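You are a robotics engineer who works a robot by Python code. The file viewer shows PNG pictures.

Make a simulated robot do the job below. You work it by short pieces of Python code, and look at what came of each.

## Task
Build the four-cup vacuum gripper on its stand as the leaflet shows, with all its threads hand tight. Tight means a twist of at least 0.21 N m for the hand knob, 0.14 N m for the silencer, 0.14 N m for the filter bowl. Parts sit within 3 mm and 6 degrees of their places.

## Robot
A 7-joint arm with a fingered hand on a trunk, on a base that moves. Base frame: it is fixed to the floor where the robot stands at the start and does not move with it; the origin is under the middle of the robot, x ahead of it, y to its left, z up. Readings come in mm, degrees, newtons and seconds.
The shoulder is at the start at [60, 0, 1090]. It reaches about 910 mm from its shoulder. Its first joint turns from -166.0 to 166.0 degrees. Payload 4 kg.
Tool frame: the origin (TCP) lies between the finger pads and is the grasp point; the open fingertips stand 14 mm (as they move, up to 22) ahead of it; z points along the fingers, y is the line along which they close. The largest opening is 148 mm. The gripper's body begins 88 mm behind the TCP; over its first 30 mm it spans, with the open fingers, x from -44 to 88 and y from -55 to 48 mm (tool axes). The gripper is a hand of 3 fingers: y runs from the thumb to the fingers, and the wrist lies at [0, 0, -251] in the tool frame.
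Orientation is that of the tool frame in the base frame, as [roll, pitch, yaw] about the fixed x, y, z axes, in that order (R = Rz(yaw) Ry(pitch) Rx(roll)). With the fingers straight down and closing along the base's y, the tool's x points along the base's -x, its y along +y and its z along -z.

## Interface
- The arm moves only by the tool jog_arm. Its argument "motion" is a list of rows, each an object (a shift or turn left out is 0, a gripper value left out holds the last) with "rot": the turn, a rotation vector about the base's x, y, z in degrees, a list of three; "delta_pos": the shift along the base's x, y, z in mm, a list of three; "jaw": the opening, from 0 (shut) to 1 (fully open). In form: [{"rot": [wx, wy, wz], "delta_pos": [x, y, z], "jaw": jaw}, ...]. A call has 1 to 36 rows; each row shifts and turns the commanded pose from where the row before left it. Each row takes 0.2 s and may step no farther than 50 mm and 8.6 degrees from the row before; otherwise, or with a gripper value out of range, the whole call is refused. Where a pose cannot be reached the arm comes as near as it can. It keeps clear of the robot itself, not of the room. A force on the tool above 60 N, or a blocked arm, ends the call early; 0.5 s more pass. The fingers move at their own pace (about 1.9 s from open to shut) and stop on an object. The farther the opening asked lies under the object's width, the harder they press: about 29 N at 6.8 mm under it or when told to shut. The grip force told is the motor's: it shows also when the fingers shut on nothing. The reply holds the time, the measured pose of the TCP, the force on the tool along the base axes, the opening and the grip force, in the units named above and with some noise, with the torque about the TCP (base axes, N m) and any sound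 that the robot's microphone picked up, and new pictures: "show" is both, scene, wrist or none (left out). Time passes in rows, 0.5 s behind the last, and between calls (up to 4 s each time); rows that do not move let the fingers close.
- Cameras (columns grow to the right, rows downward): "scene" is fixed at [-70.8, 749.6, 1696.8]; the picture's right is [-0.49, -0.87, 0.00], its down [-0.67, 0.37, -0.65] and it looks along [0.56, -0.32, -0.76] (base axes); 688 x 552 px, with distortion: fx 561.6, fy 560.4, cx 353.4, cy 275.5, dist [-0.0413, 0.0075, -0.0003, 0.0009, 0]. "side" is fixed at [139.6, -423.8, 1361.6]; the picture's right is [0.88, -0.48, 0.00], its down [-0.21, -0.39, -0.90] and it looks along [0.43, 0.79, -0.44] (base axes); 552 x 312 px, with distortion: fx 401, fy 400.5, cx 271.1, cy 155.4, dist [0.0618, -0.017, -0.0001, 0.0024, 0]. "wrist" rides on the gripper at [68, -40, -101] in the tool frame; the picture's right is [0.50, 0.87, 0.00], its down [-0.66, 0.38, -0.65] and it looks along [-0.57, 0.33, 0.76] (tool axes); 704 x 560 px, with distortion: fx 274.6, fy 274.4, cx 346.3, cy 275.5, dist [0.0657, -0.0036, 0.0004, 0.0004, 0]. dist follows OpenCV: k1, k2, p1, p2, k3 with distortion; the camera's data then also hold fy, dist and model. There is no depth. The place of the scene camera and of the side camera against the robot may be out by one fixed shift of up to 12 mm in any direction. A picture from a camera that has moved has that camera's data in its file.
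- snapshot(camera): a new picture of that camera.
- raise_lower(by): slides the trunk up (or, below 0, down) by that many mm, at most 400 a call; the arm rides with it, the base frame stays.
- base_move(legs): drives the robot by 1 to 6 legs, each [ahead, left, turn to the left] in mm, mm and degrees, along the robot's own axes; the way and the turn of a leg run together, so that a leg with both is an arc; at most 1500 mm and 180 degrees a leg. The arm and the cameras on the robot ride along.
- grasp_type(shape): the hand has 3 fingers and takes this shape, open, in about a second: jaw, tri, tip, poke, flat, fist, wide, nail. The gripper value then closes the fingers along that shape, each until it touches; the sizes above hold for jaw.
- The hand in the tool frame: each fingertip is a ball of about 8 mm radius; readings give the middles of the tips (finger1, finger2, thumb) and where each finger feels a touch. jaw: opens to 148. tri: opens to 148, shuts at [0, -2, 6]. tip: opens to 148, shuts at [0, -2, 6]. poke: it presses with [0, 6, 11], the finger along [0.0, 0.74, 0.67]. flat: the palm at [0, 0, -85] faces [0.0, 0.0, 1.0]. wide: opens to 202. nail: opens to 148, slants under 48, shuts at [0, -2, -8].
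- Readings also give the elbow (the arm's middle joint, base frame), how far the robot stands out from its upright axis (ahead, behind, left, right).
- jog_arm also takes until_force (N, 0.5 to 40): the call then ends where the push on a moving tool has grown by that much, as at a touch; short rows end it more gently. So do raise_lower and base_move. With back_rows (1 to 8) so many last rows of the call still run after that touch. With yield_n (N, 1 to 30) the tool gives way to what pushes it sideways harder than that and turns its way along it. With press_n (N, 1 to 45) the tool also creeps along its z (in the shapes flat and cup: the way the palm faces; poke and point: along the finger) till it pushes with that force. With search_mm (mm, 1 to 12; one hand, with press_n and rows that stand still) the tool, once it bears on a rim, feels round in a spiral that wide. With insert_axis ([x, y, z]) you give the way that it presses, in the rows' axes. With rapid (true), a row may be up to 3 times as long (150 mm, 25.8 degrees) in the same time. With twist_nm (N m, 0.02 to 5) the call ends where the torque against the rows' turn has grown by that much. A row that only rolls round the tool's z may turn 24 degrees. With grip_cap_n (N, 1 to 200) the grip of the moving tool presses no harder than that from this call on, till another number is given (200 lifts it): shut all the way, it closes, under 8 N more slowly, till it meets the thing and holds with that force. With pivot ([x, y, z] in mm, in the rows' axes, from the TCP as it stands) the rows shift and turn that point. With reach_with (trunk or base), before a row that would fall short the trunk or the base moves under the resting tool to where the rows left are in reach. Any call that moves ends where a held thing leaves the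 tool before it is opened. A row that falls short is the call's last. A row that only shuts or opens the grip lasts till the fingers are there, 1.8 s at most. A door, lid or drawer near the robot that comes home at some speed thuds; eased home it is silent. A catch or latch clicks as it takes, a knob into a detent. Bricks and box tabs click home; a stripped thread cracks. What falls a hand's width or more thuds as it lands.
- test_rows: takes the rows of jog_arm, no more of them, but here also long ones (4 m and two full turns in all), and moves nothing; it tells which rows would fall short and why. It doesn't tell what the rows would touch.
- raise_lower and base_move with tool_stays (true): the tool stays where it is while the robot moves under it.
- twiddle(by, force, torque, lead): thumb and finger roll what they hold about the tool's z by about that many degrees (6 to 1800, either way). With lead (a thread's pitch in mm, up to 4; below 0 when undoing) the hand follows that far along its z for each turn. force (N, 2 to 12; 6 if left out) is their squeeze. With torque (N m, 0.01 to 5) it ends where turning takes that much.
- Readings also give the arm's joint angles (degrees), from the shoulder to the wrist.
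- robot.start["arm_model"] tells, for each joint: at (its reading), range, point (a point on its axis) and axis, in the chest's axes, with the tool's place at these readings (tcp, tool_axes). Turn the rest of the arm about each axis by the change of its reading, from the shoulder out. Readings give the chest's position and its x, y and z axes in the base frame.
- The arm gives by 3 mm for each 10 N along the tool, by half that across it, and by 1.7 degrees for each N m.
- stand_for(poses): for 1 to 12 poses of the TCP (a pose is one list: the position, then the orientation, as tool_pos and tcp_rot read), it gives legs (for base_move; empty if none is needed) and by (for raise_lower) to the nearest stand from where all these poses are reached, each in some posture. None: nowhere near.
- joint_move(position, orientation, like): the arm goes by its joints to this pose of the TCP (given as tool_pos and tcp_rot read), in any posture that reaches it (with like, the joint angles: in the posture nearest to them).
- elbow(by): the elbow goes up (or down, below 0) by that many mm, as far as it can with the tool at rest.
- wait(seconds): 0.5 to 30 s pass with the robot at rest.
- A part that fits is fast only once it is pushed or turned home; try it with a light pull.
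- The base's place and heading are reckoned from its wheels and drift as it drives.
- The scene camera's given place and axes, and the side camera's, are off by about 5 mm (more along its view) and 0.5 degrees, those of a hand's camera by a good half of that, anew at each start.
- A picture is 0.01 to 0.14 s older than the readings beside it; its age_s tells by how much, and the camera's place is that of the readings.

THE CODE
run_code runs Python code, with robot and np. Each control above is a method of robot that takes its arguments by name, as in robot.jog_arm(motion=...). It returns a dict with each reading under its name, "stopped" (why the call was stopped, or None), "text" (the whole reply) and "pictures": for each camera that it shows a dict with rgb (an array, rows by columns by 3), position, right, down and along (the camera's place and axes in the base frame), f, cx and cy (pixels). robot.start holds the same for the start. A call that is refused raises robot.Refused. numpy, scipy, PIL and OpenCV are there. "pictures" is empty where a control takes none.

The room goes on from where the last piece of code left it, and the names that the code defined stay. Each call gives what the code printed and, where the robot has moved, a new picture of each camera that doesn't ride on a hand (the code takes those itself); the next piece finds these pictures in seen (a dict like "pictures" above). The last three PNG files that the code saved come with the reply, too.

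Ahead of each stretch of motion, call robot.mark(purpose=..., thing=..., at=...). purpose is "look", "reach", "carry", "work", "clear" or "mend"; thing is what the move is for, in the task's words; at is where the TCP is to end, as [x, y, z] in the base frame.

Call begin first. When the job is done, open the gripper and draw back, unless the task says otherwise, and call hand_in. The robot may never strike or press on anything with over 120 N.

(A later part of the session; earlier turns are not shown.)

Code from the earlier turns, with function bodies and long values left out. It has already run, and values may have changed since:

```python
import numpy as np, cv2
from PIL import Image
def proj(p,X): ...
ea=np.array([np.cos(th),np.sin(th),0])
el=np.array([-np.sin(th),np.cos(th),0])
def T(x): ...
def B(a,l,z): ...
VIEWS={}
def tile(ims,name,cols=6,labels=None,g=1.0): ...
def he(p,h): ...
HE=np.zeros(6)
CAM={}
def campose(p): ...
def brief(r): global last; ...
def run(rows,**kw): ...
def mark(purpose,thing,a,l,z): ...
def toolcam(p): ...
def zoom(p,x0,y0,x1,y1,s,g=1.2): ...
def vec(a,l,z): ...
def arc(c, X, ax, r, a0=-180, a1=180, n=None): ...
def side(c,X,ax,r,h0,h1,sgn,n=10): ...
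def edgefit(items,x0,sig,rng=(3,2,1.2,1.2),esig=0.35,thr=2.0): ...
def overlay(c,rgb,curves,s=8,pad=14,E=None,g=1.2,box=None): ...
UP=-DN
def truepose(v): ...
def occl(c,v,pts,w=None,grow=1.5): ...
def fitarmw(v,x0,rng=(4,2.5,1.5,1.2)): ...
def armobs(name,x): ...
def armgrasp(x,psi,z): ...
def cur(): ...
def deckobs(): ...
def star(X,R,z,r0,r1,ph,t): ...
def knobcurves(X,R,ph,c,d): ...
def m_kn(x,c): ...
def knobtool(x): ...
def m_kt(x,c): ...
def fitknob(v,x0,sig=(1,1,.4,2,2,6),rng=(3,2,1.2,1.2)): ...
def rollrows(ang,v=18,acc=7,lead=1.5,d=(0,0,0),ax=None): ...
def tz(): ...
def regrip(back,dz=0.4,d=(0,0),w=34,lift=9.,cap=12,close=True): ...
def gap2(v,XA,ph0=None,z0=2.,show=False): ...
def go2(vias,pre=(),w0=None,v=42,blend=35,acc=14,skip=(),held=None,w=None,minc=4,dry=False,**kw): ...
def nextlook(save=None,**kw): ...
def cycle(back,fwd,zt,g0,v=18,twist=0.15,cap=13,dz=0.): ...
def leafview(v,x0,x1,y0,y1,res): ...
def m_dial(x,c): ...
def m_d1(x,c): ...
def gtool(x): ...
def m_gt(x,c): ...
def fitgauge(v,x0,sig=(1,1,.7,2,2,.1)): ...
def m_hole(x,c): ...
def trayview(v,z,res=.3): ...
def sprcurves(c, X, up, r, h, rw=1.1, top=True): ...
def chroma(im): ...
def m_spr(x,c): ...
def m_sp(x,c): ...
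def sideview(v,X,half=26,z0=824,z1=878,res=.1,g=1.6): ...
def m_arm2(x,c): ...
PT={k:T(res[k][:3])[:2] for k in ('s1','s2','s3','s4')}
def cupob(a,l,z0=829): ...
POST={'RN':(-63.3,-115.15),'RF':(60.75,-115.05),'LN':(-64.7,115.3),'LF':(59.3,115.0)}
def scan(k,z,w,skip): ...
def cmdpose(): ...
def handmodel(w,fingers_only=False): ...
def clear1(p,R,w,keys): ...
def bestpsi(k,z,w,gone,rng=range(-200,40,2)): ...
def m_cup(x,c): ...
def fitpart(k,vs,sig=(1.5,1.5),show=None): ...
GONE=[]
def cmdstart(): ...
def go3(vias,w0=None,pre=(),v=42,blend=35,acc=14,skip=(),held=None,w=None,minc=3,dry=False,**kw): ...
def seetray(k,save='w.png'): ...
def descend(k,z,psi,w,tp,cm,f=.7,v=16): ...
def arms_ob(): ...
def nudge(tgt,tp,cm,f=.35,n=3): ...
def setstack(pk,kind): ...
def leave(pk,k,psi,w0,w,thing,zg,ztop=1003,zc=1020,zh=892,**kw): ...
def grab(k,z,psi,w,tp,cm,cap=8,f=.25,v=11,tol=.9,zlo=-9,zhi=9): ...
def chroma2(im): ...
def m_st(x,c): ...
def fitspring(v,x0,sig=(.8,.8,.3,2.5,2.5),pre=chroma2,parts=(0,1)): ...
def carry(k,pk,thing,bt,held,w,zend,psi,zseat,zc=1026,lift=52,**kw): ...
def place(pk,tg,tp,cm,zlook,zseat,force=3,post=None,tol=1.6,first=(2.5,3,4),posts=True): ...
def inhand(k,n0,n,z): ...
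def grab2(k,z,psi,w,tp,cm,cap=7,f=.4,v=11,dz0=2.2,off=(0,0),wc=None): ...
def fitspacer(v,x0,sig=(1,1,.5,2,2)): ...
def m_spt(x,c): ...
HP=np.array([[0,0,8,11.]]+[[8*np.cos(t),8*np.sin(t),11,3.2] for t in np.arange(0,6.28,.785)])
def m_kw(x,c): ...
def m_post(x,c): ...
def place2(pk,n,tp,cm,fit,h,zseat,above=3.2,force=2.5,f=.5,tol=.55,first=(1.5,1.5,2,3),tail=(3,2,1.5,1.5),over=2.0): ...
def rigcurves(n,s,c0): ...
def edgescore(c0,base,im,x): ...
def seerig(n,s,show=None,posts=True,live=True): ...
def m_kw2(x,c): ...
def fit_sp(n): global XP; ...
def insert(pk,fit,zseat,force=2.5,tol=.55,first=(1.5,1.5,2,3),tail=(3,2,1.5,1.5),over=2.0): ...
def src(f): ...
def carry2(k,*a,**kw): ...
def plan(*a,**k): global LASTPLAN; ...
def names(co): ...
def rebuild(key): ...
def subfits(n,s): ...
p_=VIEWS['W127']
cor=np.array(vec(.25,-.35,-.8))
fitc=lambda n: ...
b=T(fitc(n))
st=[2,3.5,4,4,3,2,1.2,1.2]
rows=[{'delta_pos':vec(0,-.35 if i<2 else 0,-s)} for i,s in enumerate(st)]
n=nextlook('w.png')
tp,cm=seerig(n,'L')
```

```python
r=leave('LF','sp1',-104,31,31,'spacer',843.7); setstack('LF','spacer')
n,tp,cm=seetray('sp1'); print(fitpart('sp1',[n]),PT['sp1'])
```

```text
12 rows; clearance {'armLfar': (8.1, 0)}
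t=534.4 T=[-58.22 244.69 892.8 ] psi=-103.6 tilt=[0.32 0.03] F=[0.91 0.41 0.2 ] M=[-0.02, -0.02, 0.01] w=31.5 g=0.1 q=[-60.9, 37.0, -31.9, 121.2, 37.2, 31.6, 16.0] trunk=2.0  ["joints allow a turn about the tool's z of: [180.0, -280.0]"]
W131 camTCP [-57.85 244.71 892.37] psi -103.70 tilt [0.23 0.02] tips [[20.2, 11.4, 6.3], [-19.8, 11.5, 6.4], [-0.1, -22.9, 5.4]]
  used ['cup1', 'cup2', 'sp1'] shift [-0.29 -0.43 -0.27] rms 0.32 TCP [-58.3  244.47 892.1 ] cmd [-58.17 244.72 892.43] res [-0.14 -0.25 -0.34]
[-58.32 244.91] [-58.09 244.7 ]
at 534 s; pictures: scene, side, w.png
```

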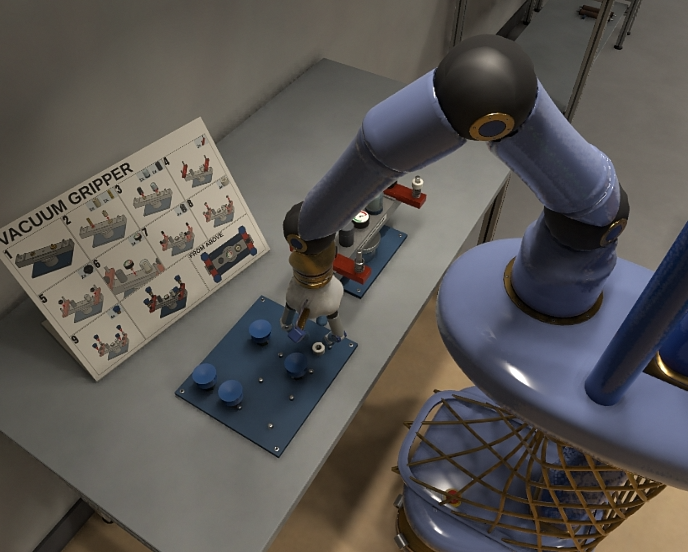

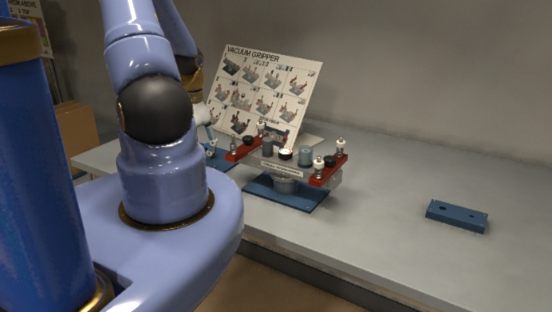

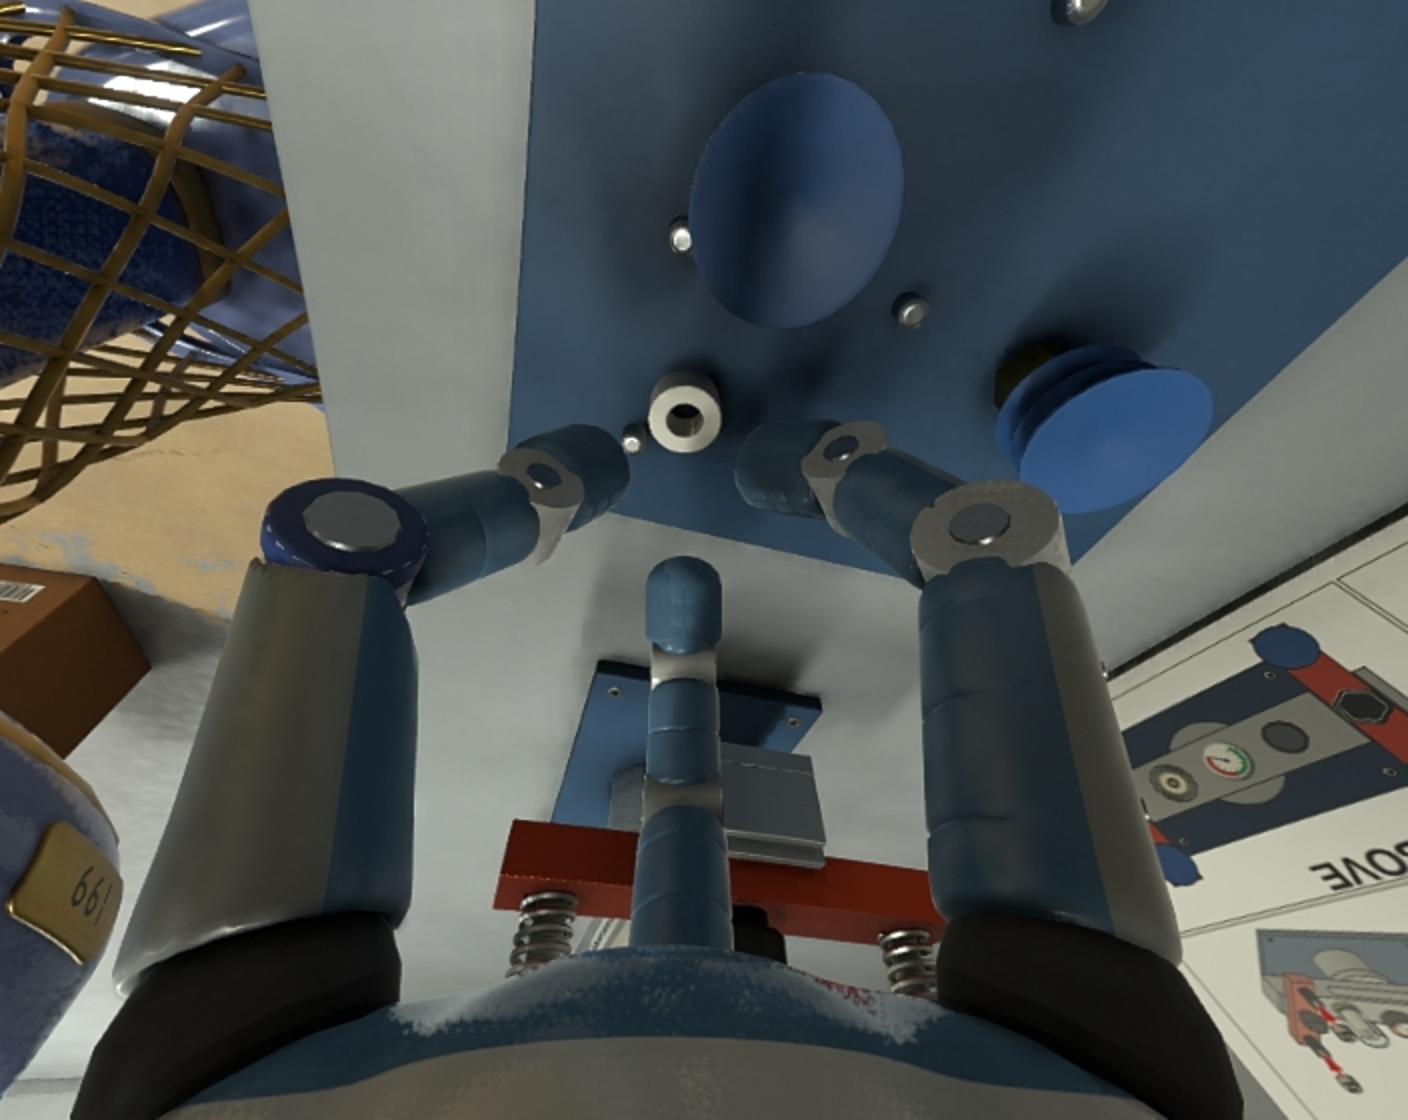

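```python
r=grab2('sp1',843.7,-104,31,tp,cm)
n,tp,cm=seetray('sp1',None)
XP,im=fitspacer(n,[0,0,2.0,0,0],sig=(2,2,1,1,1)); Image.fromarray(im).save('c.png')
```

```text
clearance {'cup2': (9.7, 17), 'pins': (9.4, 17)}
t=536.0 T=[-60.36 244.94 844.1 ] psi=-104.2 tilt=[-0.14  0.24] F=[0.42 0.57 0.3 ] M=[0.01, -0.02, 0.02] w=31.5 g=0.1 q=[-56.0, 43.3, -25.9, 120.5, 44.1, 25.9, 10.4] trunk=2.0  ["joints allow a turn about the tool's z of: [180.0, -280.0]"]
W132 camTCP [-60.04 244.46 844.22] psi -104.00 tilt [-0.14  0.17] tips [[20.2, 11.4, 6.3], [-19.8, 11.5, 6.4], [-0.1, -22.9, 5.4]]
  used ['cup1', 'cup2', 'sp1'] shift [-0.19  0.27  0.81] rms 0.39 TCP [-60.07 244.79 845.03] cmd [-58.06 244.81 846.1 ] res [-2.01 -0.02 -1.07]
  left [ 1.56  0.04 -1.54] [-0.01  0.13]
t=537.7 T=[-57.5  244.75 843.8 ] psi=-104.2 tilt=[-0.14  0.24] F=[-0.38 -0.48  0.2 ] M=[-0.01, 0.01, 0.04] w=19.6 g=6.9 q=[-55.7, 43.6, -25.8, 120.0, 44.1, 26.0, 10.3] trunk=2.0  ['mean force: [-0.14, -0.09, 0.37]', 'touch: [[9.3, 4.1, 5.6], [-9.0, 3.3, 4.8], [-0.1, -12.3, 5.2]]', "joints allow a turn about the tool's z of: [180.0, -280.0]"]
W133 camTCP [-56.41 245.21 844.32] psi -104.02 tilt [-0.14  0.25] tips [[12.4, 8.0, 4.7], [-13.3, 8.5, 5.1], [0.1, -18.2, 4.6]]
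  used ['cup1', 'cup2', 'sp1'] shift [-1.22 -0.76 -0.45] rms 0.43 TCP [-57.85 245.13 843.86] cmd [-56.4  245.23 844.  ] res [-1.45 -0.1  -0.13]
spacer in tool [ 0.51 -1.81  2.25 -0.18 -0.8 ] bottom in tool [ 0.34 -1.77 14.25] rms 0.26 tips [-0.65 -1.86  4.8 ] | bottom [-59.52 245.95 829.62] up [0.16 0.58]
at 538 s; pictures: scene, side, c.png
```

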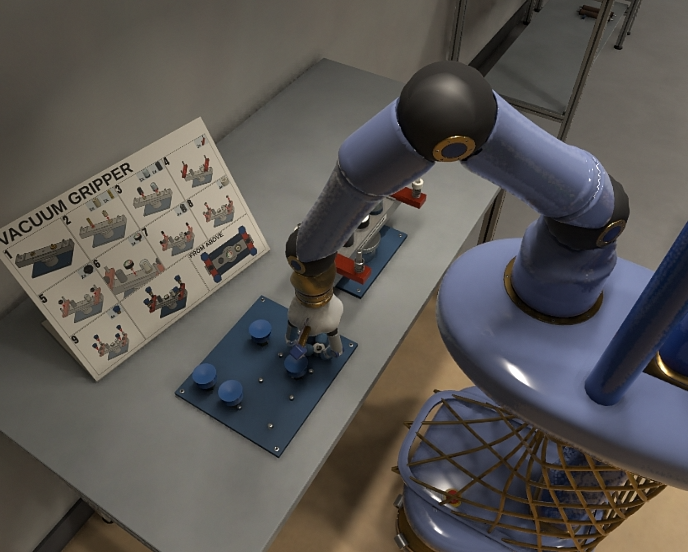

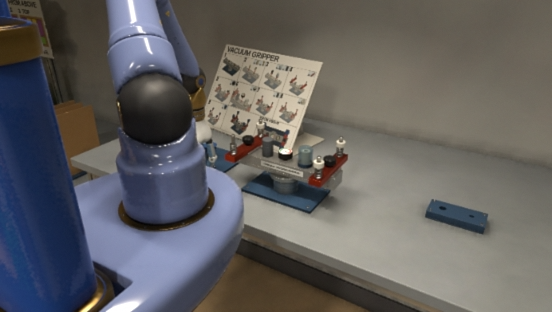

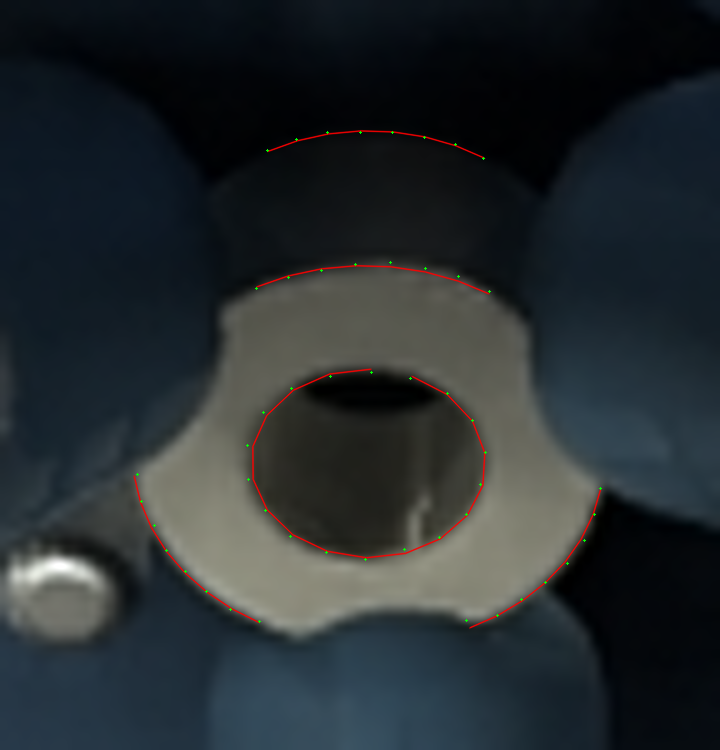

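```python
XP0=np.array([.35,-1.5,2.35,0,-.5]); bt=gtool(XP0)[0]-gtool(XP0)[1]*12
carry2('sp1','LN','spacer',bt,HP,19,1002,-100,969,lift=66,zc=1020)
n=nextlook('w.png'); tp,cm=seerig(n,'L',show='c.png'); x_,im=fitspacer(n,XP0,sig=(2,2,1,1,1)); b=T(fit_sp(n)); print(b,np.array(POST['LN'])-b[:2],GONE); subfits(n,'L')
```

```text
10 rows; clearance {'cup2': (11.1, 0), 'armLnear': (4.0, 29), 'pins': (7.5, 0)}
t=540.0 T=[ -60.53  113.02 1001.7 ] psi=-100.2 tilt=[-0.12 -0.08] F=[-0.24  0.81 -0.1 ] M=[0.0, 0.02, -0.01] w=19.7 g=7.2 q=[-61.7, 15.0, -51.0, 130.4, 17.7, 41.5, 9.3] trunk=2.0  ['touch: [[9.0, 3.7, 5.1], [-8.6, 3.1, 5.2], [0.2, -11.6, 4.5]]', "joints allow a turn about the tool's z of: [210.0, -200.0]"]
W134 camTCP [ -61.84  114.1  1002.22] psi -100.20 tilt [-0.05 -0.03] tips [[12.4, 8.0, 4.7], [-12.5, 6.3, 5.2], [0.1, -18.2, 4.6]]
   W134 off prior [-0.08  0.55  0.22] sd [0.08 0.05 0.17] rms 0.33 TCP [ -61.79  113.88 1002.07] cmd [ -63.21  114.78 1002.03] res [ 1.42 -0.9   0.04]
spacer in tool [ 0.39 -1.92  2.45 -0.47 -0.77] bottom in tool [ 0.23 -1.82 14.45] rms 0.37 tips [ 0.61 -2.45  4.83] | bottom [-63.55 114.42 987.63] up [-0.28  0.87]
spacer in tool [ 0.42 -1.93  2.4  -0.52 -0.73] bottom in tool [ 0.27 -1.82 14.4 ] rms 0.38 tips [ 0.61 -2.45  4.83] | bottom [-63.55 114.45 987.67] up [-0.34  0.84]
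[-63.55 114.45 987.67] [-1.4   1.15] ['s1', 's2', 's4', 's3', 'sp3', 'sp2', 'sp4', 'sp1']
[[-2.0, 130.0, 914.0], [-82.0, 115.0, 914.0], [-70.0, 115.0, 966.0], [-60.0, 117.0, 966.0], [-50.0, -88.0, 831.0], [99.0, 203.0, 829.0]]
all [ 0.21 -1.   -3.18] sd [0.09 0.08 0.27] rms 0.32
arm [ 0.18 -0.18 -0.64] sd [0.34 0.51 1.91] rms 0.35
arm+far post [ 0.18 -0.18 -0.64] sd [0.34 0.51 1.91] rms 0.35
arm+near post [ 0.13 -0.68 -2.24] sd [0.32 0.37 1.5 ] rms 0.31
no screws [ 0.13 -0.68 -2.24] sd [0.32 0.37 1.5 ] rms 0.31
at 540 s; pictures: scene, side, w.png, c.png
```

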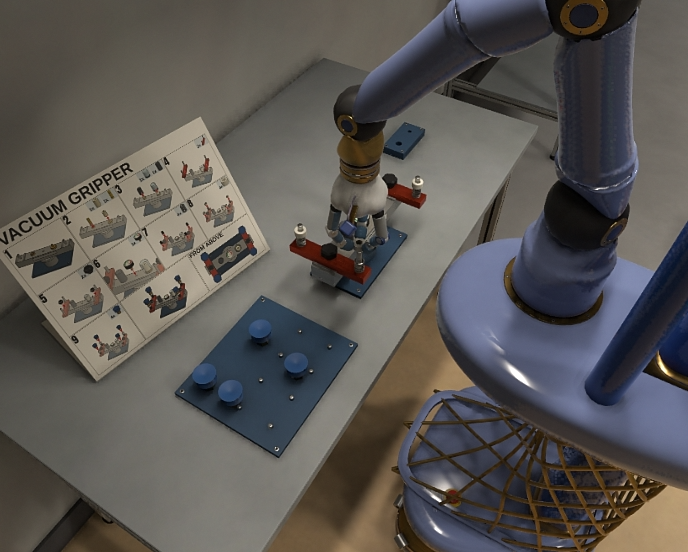

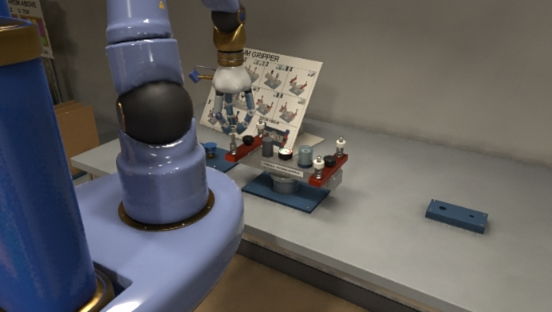

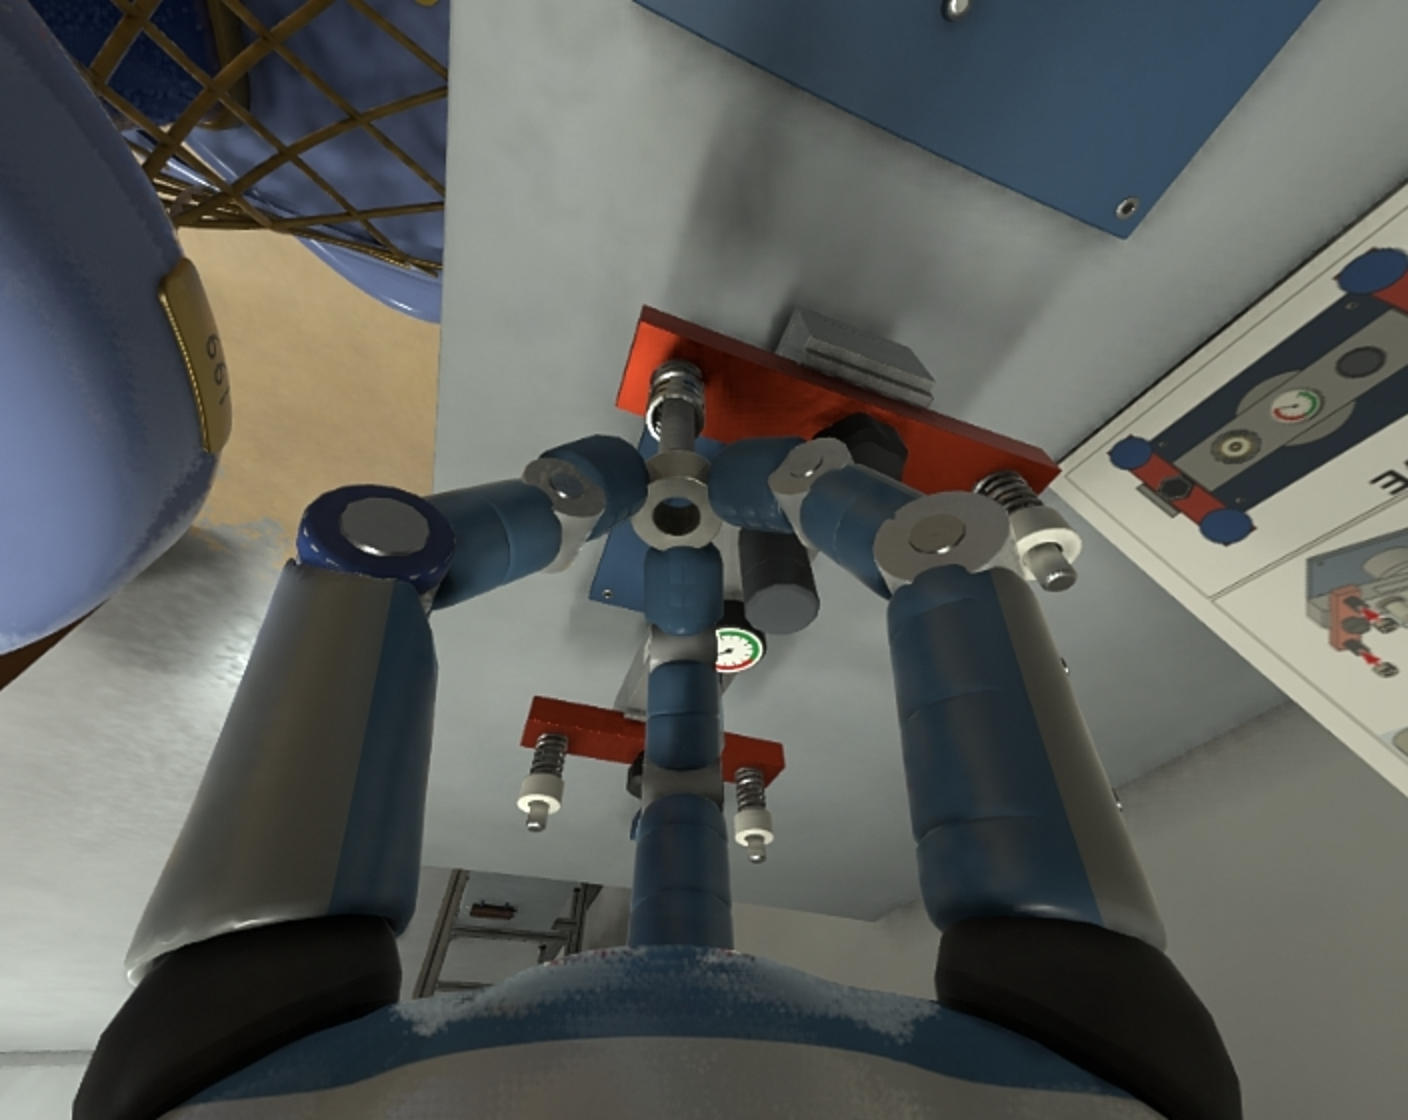

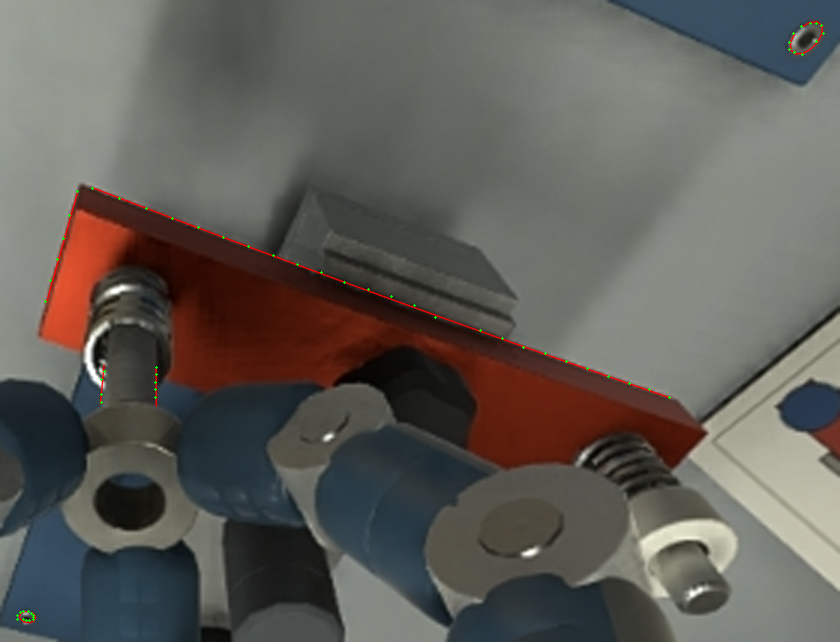

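```python
XP0=np.array([.4,-1.9,2.4,-.3,-.7]); b=T(fit_sp(n)); POST['LN']=(-64.8,115.5)
mark('carry','spacer',*POST['LN'],969)
r=nudge(T(tp)+np.r_[np.array(POST['LN'])-b[:2]+[.3,0],981.9-b[2]],tp,cm,f=0)
n=insert('LN',fit_sp,954.6,force=3.2)
```

```text
spacer in tool [ 0.4  -1.93  2.43 -0.67 -0.78] bottom in tool [ 0.24 -1.79 14.43] rms 0.37 tips [ 0.61 -2.45  4.83] | bottom [-63.52 114.42 987.65] up [-0.47  0.92]
t=540.9 T=[-61.24 115.69 996.  ] psi=-100.3 tilt=[-0.12 -0.08] F=[0.14 0.04 0.  ] M=[0.01, -0.04, 0.01] w=20.3 g=7.1 q=[-61.1, 15.9, -50.2, 130.7, 18.8, 40.6, 8.6] trunk=2.0  ['touch: [[8.8, 3.2, 5.8], [-9.1, 3.3, 4.3], [-0.2, -13.8, 4.8]]', "joints allow a turn about the tool's z of: [210.0, -200.0]"]
W135 camTCP [-62.83 114.58 996.85] psi -100.26 tilt [-0.07 -0.14] tips [[12.9, 7.0, 4.5], [-12.5, 6.3, 5.2], [0.1, -18.2, 4.6]]
   W135 off prior [0.06 0.71 0.04] sd [0.09 0.06 0.15] rms 0.33 TCP [-62.45 115.41 996.37] cmd [-62.91 114.7  996.23] res [0.46 0.71 0.14]
spacer in tool [ 0.5  -2.37  2.33 -0.75 -0.74] bottom in tool [ 0.35 -2.22 14.33] rms 0.37 tips [ 0.45 -2.53  4.77] | bottom [-64.59 116.11 982.04] up [-0.53  1.  ]
  left [-0.21 -0.61] gap 3.4
t=542.6 T=[-63.05 114.05 991.2 ] psi=-100.2 tilt=[-0.02 -0.1 ] F=[ 0.77 -0.88 -0.3 ] M=[0.0, -0.04, 0.01] w=20.3 g=7.0 q=[-60.3, 16.4, -49.5, 131.3, 19.6, 39.6, 7.7] trunk=2.0 stopped in row 6: the force on the tool changed by as much as was asked; the commanded pose now lies on the row's line, as far along as the tool got ['touch: [[8.3, 3.1, 4.7], [-8.5, 2.6, 4.9], [0.4, -13.4, 5.0]]', "joints allow a turn about the tool's z of: [210.0, -200.0]", "stopped in row 6: the force on the tool changed by as much as was asked; the commanded pose now lies on the row's line, as far along as the tool got"]
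W136 camTCP [-62.33 114.55 990.58] psi -100.28 tilt [-0.01 -0.22] tips [[12.9, 7.0, 4.5], [-12.5, 6.3, 5.2], [0.1, -18.2, 4.6]]
   W136 off prior [-0.15  0.62  0.51] sd [0.11 0.06 0.19] rms 0.34 TCP [-63.22 114.69 991.23] cmd [-62.99 114.29 991.37] res [-0.22  0.4  -0.13]
spacer in tool [ 0.48 -2.46  2.39 -1.46 -1.56] bottom in tool [ 0.15 -2.16 14.38] rms 0.33 tips [ 0.45 -2.53  4.77] | bottom [-65.31 115.17 976.85] up [-1.15  2.01]
  lower end [-65.31 115.17 976.85] seat 954.6
at 543 s; pictures: scene, side, c.png, w.png
```

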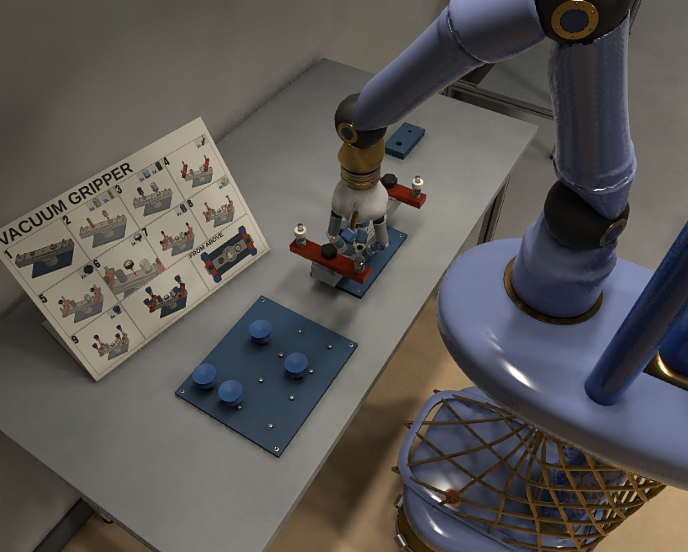

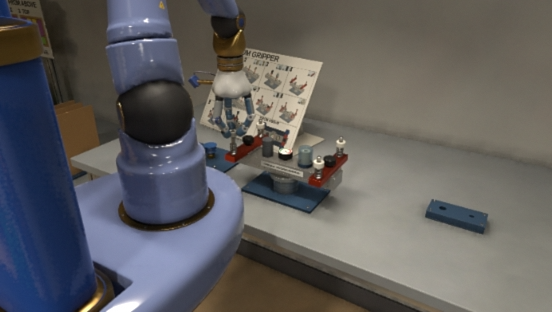

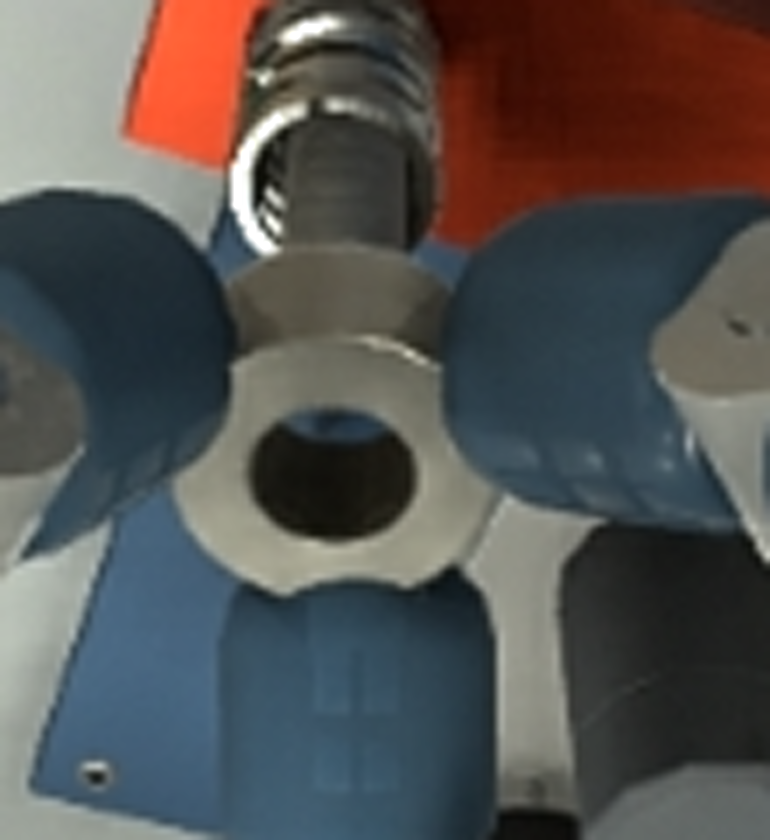

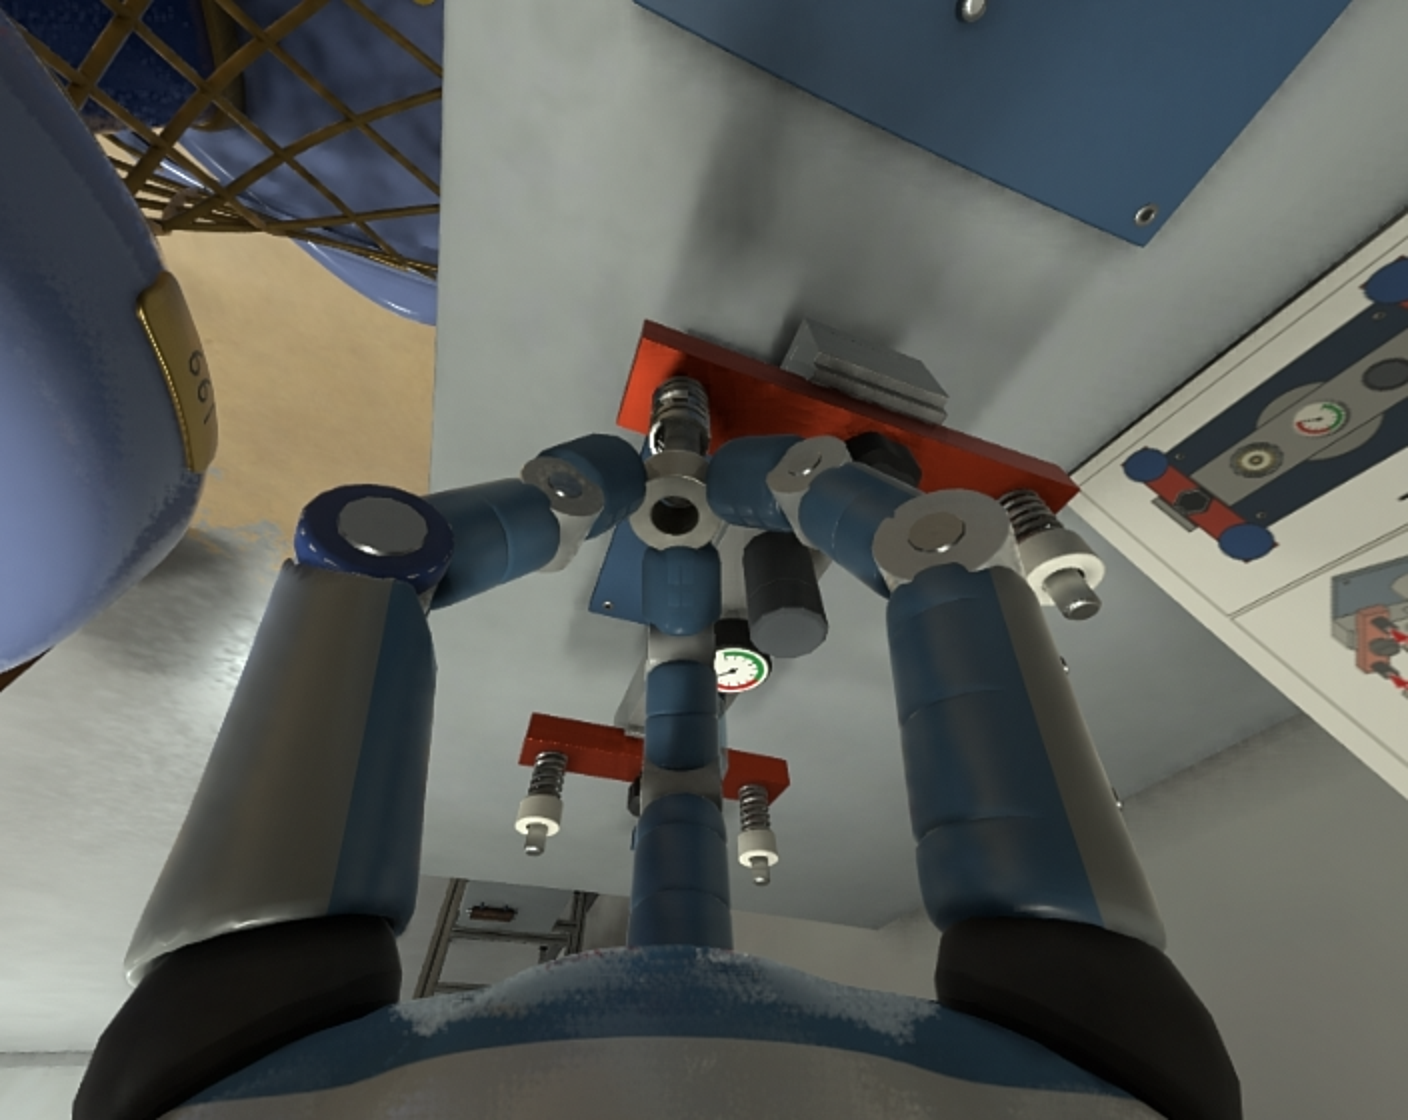

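```python
p_=VIEWS[n]; c_=CAM[n]; X=B(*POST['LN'],978.6)
cur__=[arc(c_,X,UP,3.7,0,350,36),arc(c_,X-UP*1.3,UP,5,0,350,36)]
tp_,R_=truepose(n); Xs,up_=gtool(XP); cur__.append(arc(c_,tp_+R_@(Xs-up_*12),R_@up_,5.5,0,350,36))
im1=zoom(p_,305,205,375,285,11,2.2)
im2=im1.copy()
import cv2
for q_,col in zip(cur__,((255,0,0),(255,255,0),(0,255,0))):
    u=(proj(c_,q_)-[305,205]+.5)*11; cv2.polylines(im2,[np.int32(u)],False,col,1)
Image.fromarray(np.hstack([im1,im2])).save('c.png')
fs=[robot.wait(seconds=.5)['force']] if False else None
print(last.keys())
```

```text
dict_keys(['stopped', 'text', 'time_s', 'tool_pos', 'tcp_rot', 'ft_force', 'wrist_torque', 'width', 'grasp_force', 'shape', 'fingertips', 'touch', 'joint angles', 'elbow', "joints allow a turn about the tool's z of", 'trunk travel left (down, up)', 'robot x, y, heading', 'stands out', 'chest position', 'chest axes', 'stopped in row 6', 'pictures'])
at 543 s; pictures: c.png
```

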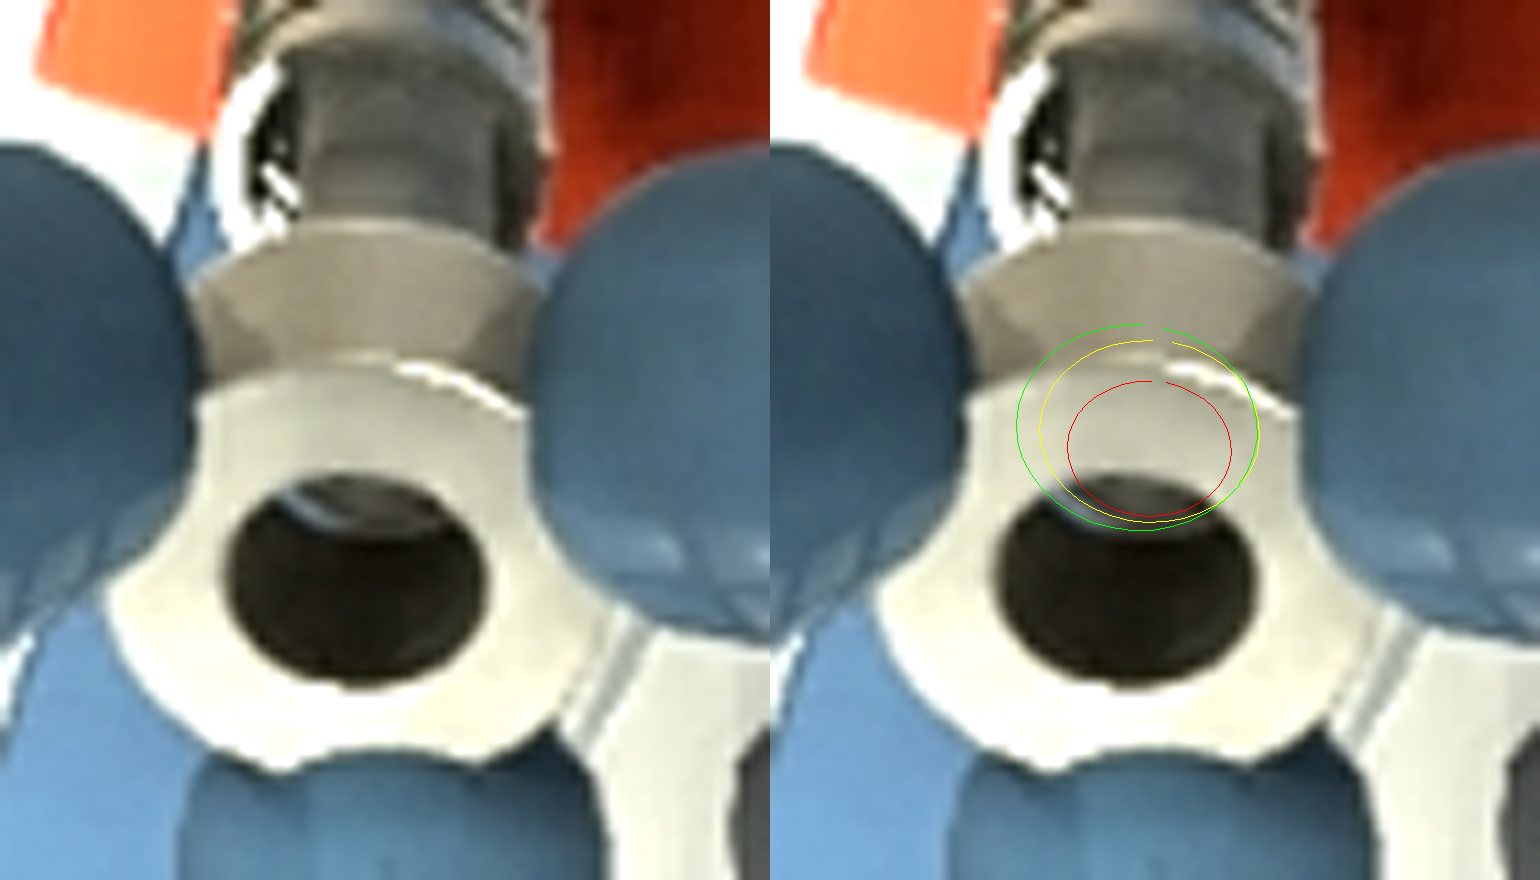

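```python
st=[.4,1.2,2,3,4,4,4,2.5,1.5,1.2,1.2]
rows=[{'delta_pos':vec(*( (.8,-.1) if i==0 else (.3,0) if i==1 else (0,0)),-s)} for i,s in enumerate(st)]
r=run(rows,until_force=3.5)
n=nextlook('w.png'); tp,cm=seerig(n,'L'); print(T(fit_sp(n)))
```

```text
t=545.4 T=[-62.55 115.38 968.5 ] psi=-100.2 tilt=[-0.12 -0.08] F=[ 0.65 -0.7   3.  ] M=[-0.02, -0.01, 0.02] w=19.1 g=7.3 q=[-56.6, 19.9, -45.9, 132.1, 24.2, 36.3, 3.7] trunk=2.0 stopped in row 11: the force on the tool changed by as much as was asked; the commanded pose now lies on the row's line, as far along as the tool got ['touch: [[9.0, 3.7, 5.0], [-8.5, 3.9, 5.0], [0.4, -12.1, 6.1]]', "joints allow a turn about the tool's z of: [210.0, -260.0]", "stopped in row 11: the force on the tool changed by as much as was asked; the commanded pose now lies on the row's line, as far along as the tool got"]
W137 camTCP [-63.08 114.7  968.62] psi -100.23 tilt [-0.06 -0.11] tips [[13.4, 7.5, 4.5], [-12.5, 6.3, 5.2], [0.2, -18.5, 6.2]]
   W137 off prior [-0.03  0.64  0.95] sd [0.1  0.06 0.17] rms 0.38 TCP [-63.29 115.32 969.37] cmd [-61.63 113.84 968.96] res [-1.66  1.48  0.41]
spacer in tool [ 0.   -2.03  2.54  0.2  -0.98] bottom in tool [-0.2  -2.07 14.54] rms 0.39 tips [ 0.89 -2.5   5.3 ] | bottom [-65.38 115.46 954.83] up [0.43 1.04]
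[-65.38 115.46 954.83]
at 545 s; pictures: scene, side, w.png
```

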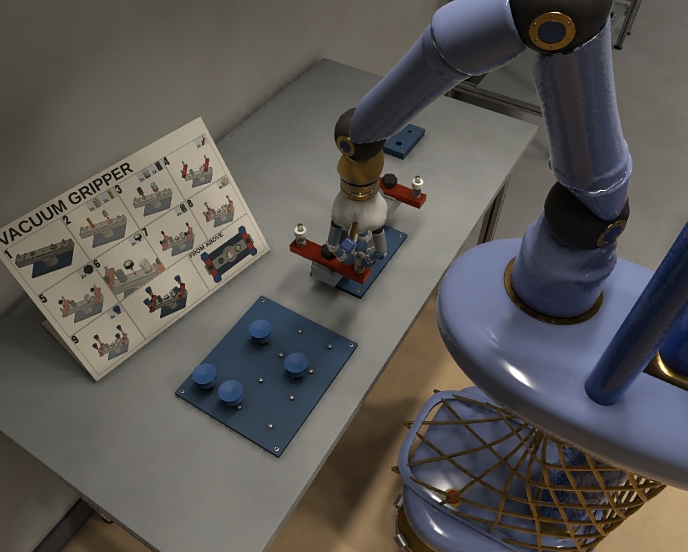

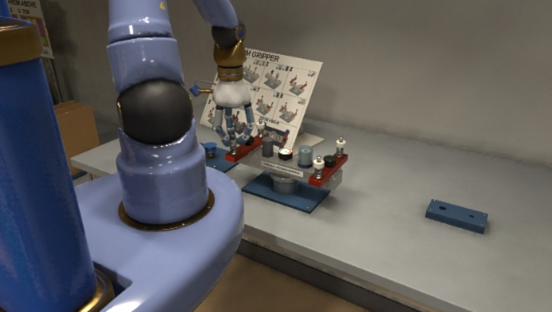

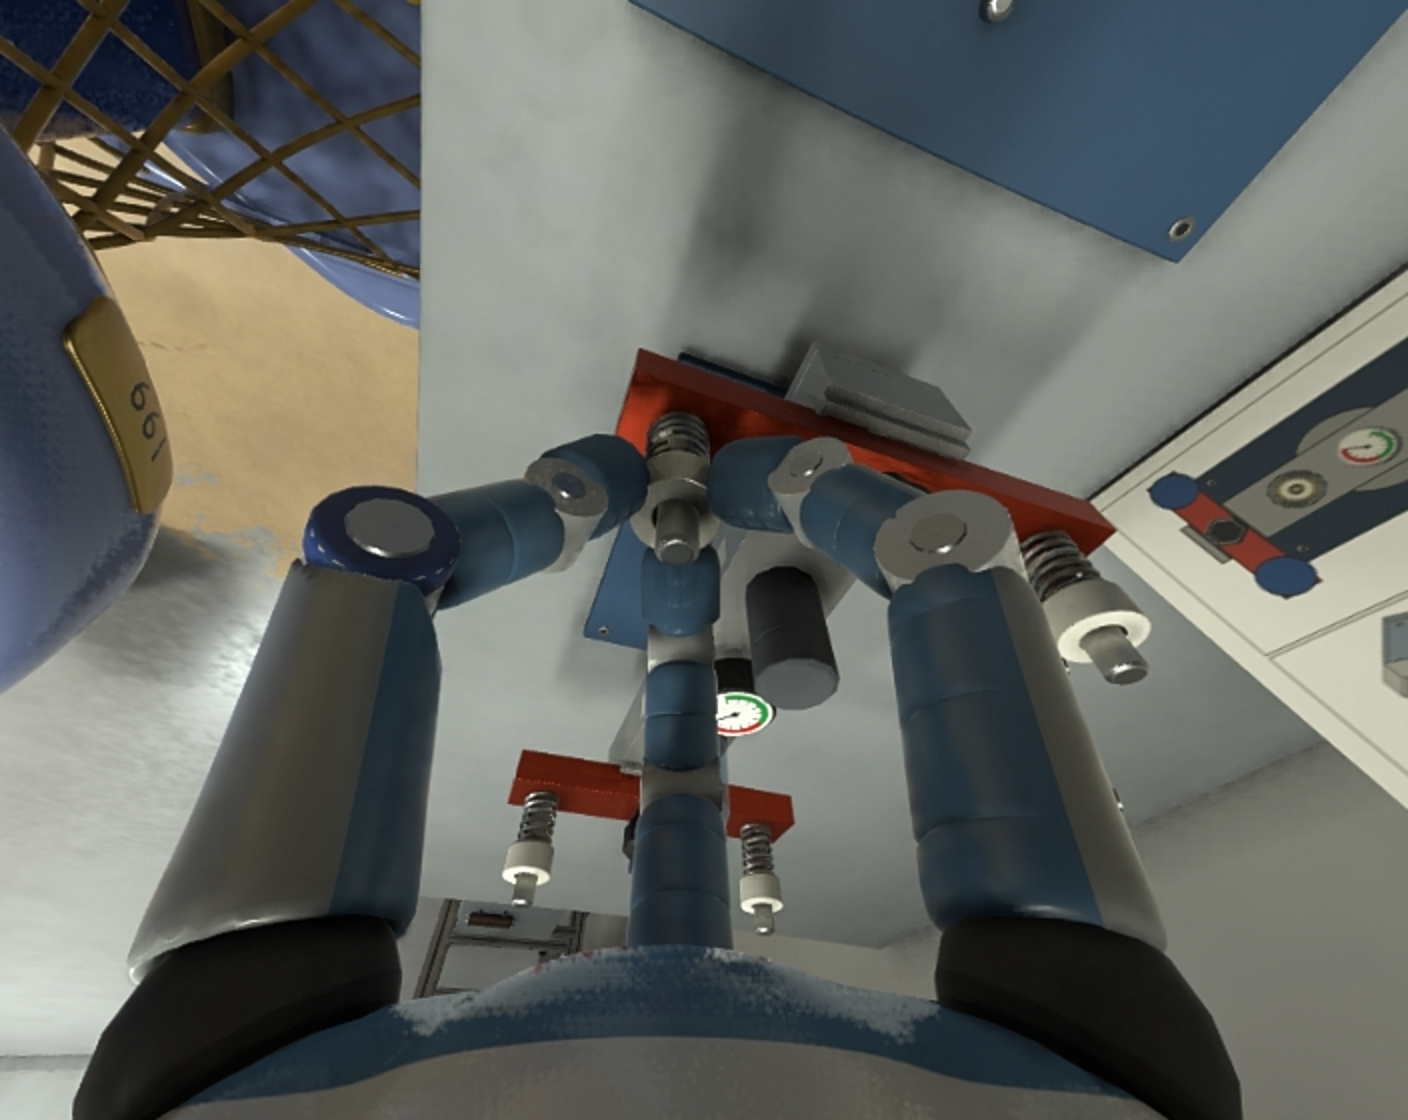

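```python
def cupzoom(v,k,S=6,g=2.0,pad=6):
    c=CAM[v]; pts=np.vstack([arc(c,B(*PT[k],z),UP,21,0,350,12) for z in (829,871)]); u=proj(c,pts); x0,y0=np.int32(u.min(0)-pad); x1,y1=np.int32(u.max(0)+pad)
    return zoom(VIEWS[v],max(x0,0),max(y0,0),min(x1,703),min(y1,559),S,g)
ims=[cupzoom('W120','cup1'),cupzoom('W126','cup2',4),cupzoom('W133','cup1',4),cupzoom('W110','cup2',5)]
H_=max(i.shape[0] for i in ims); Image.fromarray(np.hstack([np.pad(i,((0,H_-i.shape[0]),(0,4),(0,0))) for i in ims])[:,:1990]).save('c.png'); print([i.shape for i in ims])
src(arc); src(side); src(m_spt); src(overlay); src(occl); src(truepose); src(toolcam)
```

```text
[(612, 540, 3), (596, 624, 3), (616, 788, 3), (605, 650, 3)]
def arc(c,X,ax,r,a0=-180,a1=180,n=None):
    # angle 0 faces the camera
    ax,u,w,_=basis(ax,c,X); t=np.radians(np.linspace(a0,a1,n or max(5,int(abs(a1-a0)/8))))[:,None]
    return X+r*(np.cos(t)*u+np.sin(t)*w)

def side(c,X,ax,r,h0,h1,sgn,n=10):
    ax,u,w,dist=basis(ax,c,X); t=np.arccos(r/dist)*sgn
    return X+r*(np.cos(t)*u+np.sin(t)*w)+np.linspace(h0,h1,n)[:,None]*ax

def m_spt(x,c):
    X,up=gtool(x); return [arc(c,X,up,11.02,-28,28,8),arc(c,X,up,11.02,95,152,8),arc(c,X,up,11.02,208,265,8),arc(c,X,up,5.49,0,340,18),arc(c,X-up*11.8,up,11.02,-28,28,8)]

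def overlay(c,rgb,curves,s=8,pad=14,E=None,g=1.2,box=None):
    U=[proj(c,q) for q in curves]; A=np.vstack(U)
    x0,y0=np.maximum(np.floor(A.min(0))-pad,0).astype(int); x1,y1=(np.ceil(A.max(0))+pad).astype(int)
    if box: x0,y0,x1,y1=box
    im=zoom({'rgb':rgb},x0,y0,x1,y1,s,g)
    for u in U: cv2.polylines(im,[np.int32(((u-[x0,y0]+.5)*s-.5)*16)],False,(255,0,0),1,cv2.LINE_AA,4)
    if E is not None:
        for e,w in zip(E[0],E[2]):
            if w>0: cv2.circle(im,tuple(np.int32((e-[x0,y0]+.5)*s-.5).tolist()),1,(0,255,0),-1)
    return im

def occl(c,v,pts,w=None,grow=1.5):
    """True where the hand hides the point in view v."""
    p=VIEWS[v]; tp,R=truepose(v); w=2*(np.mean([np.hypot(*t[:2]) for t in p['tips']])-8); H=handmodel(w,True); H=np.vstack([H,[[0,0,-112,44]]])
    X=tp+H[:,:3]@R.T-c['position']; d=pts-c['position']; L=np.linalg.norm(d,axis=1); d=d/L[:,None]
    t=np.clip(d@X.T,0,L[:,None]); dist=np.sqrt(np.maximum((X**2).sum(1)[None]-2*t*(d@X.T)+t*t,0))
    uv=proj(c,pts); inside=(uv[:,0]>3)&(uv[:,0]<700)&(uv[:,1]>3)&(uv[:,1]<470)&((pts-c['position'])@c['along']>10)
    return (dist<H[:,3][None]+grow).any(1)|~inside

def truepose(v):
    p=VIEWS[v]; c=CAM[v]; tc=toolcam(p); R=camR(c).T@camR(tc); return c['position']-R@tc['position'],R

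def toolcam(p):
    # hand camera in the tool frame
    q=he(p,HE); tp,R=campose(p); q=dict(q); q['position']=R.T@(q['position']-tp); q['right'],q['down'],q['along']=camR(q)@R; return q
at 545 s; pictures: c.png
```

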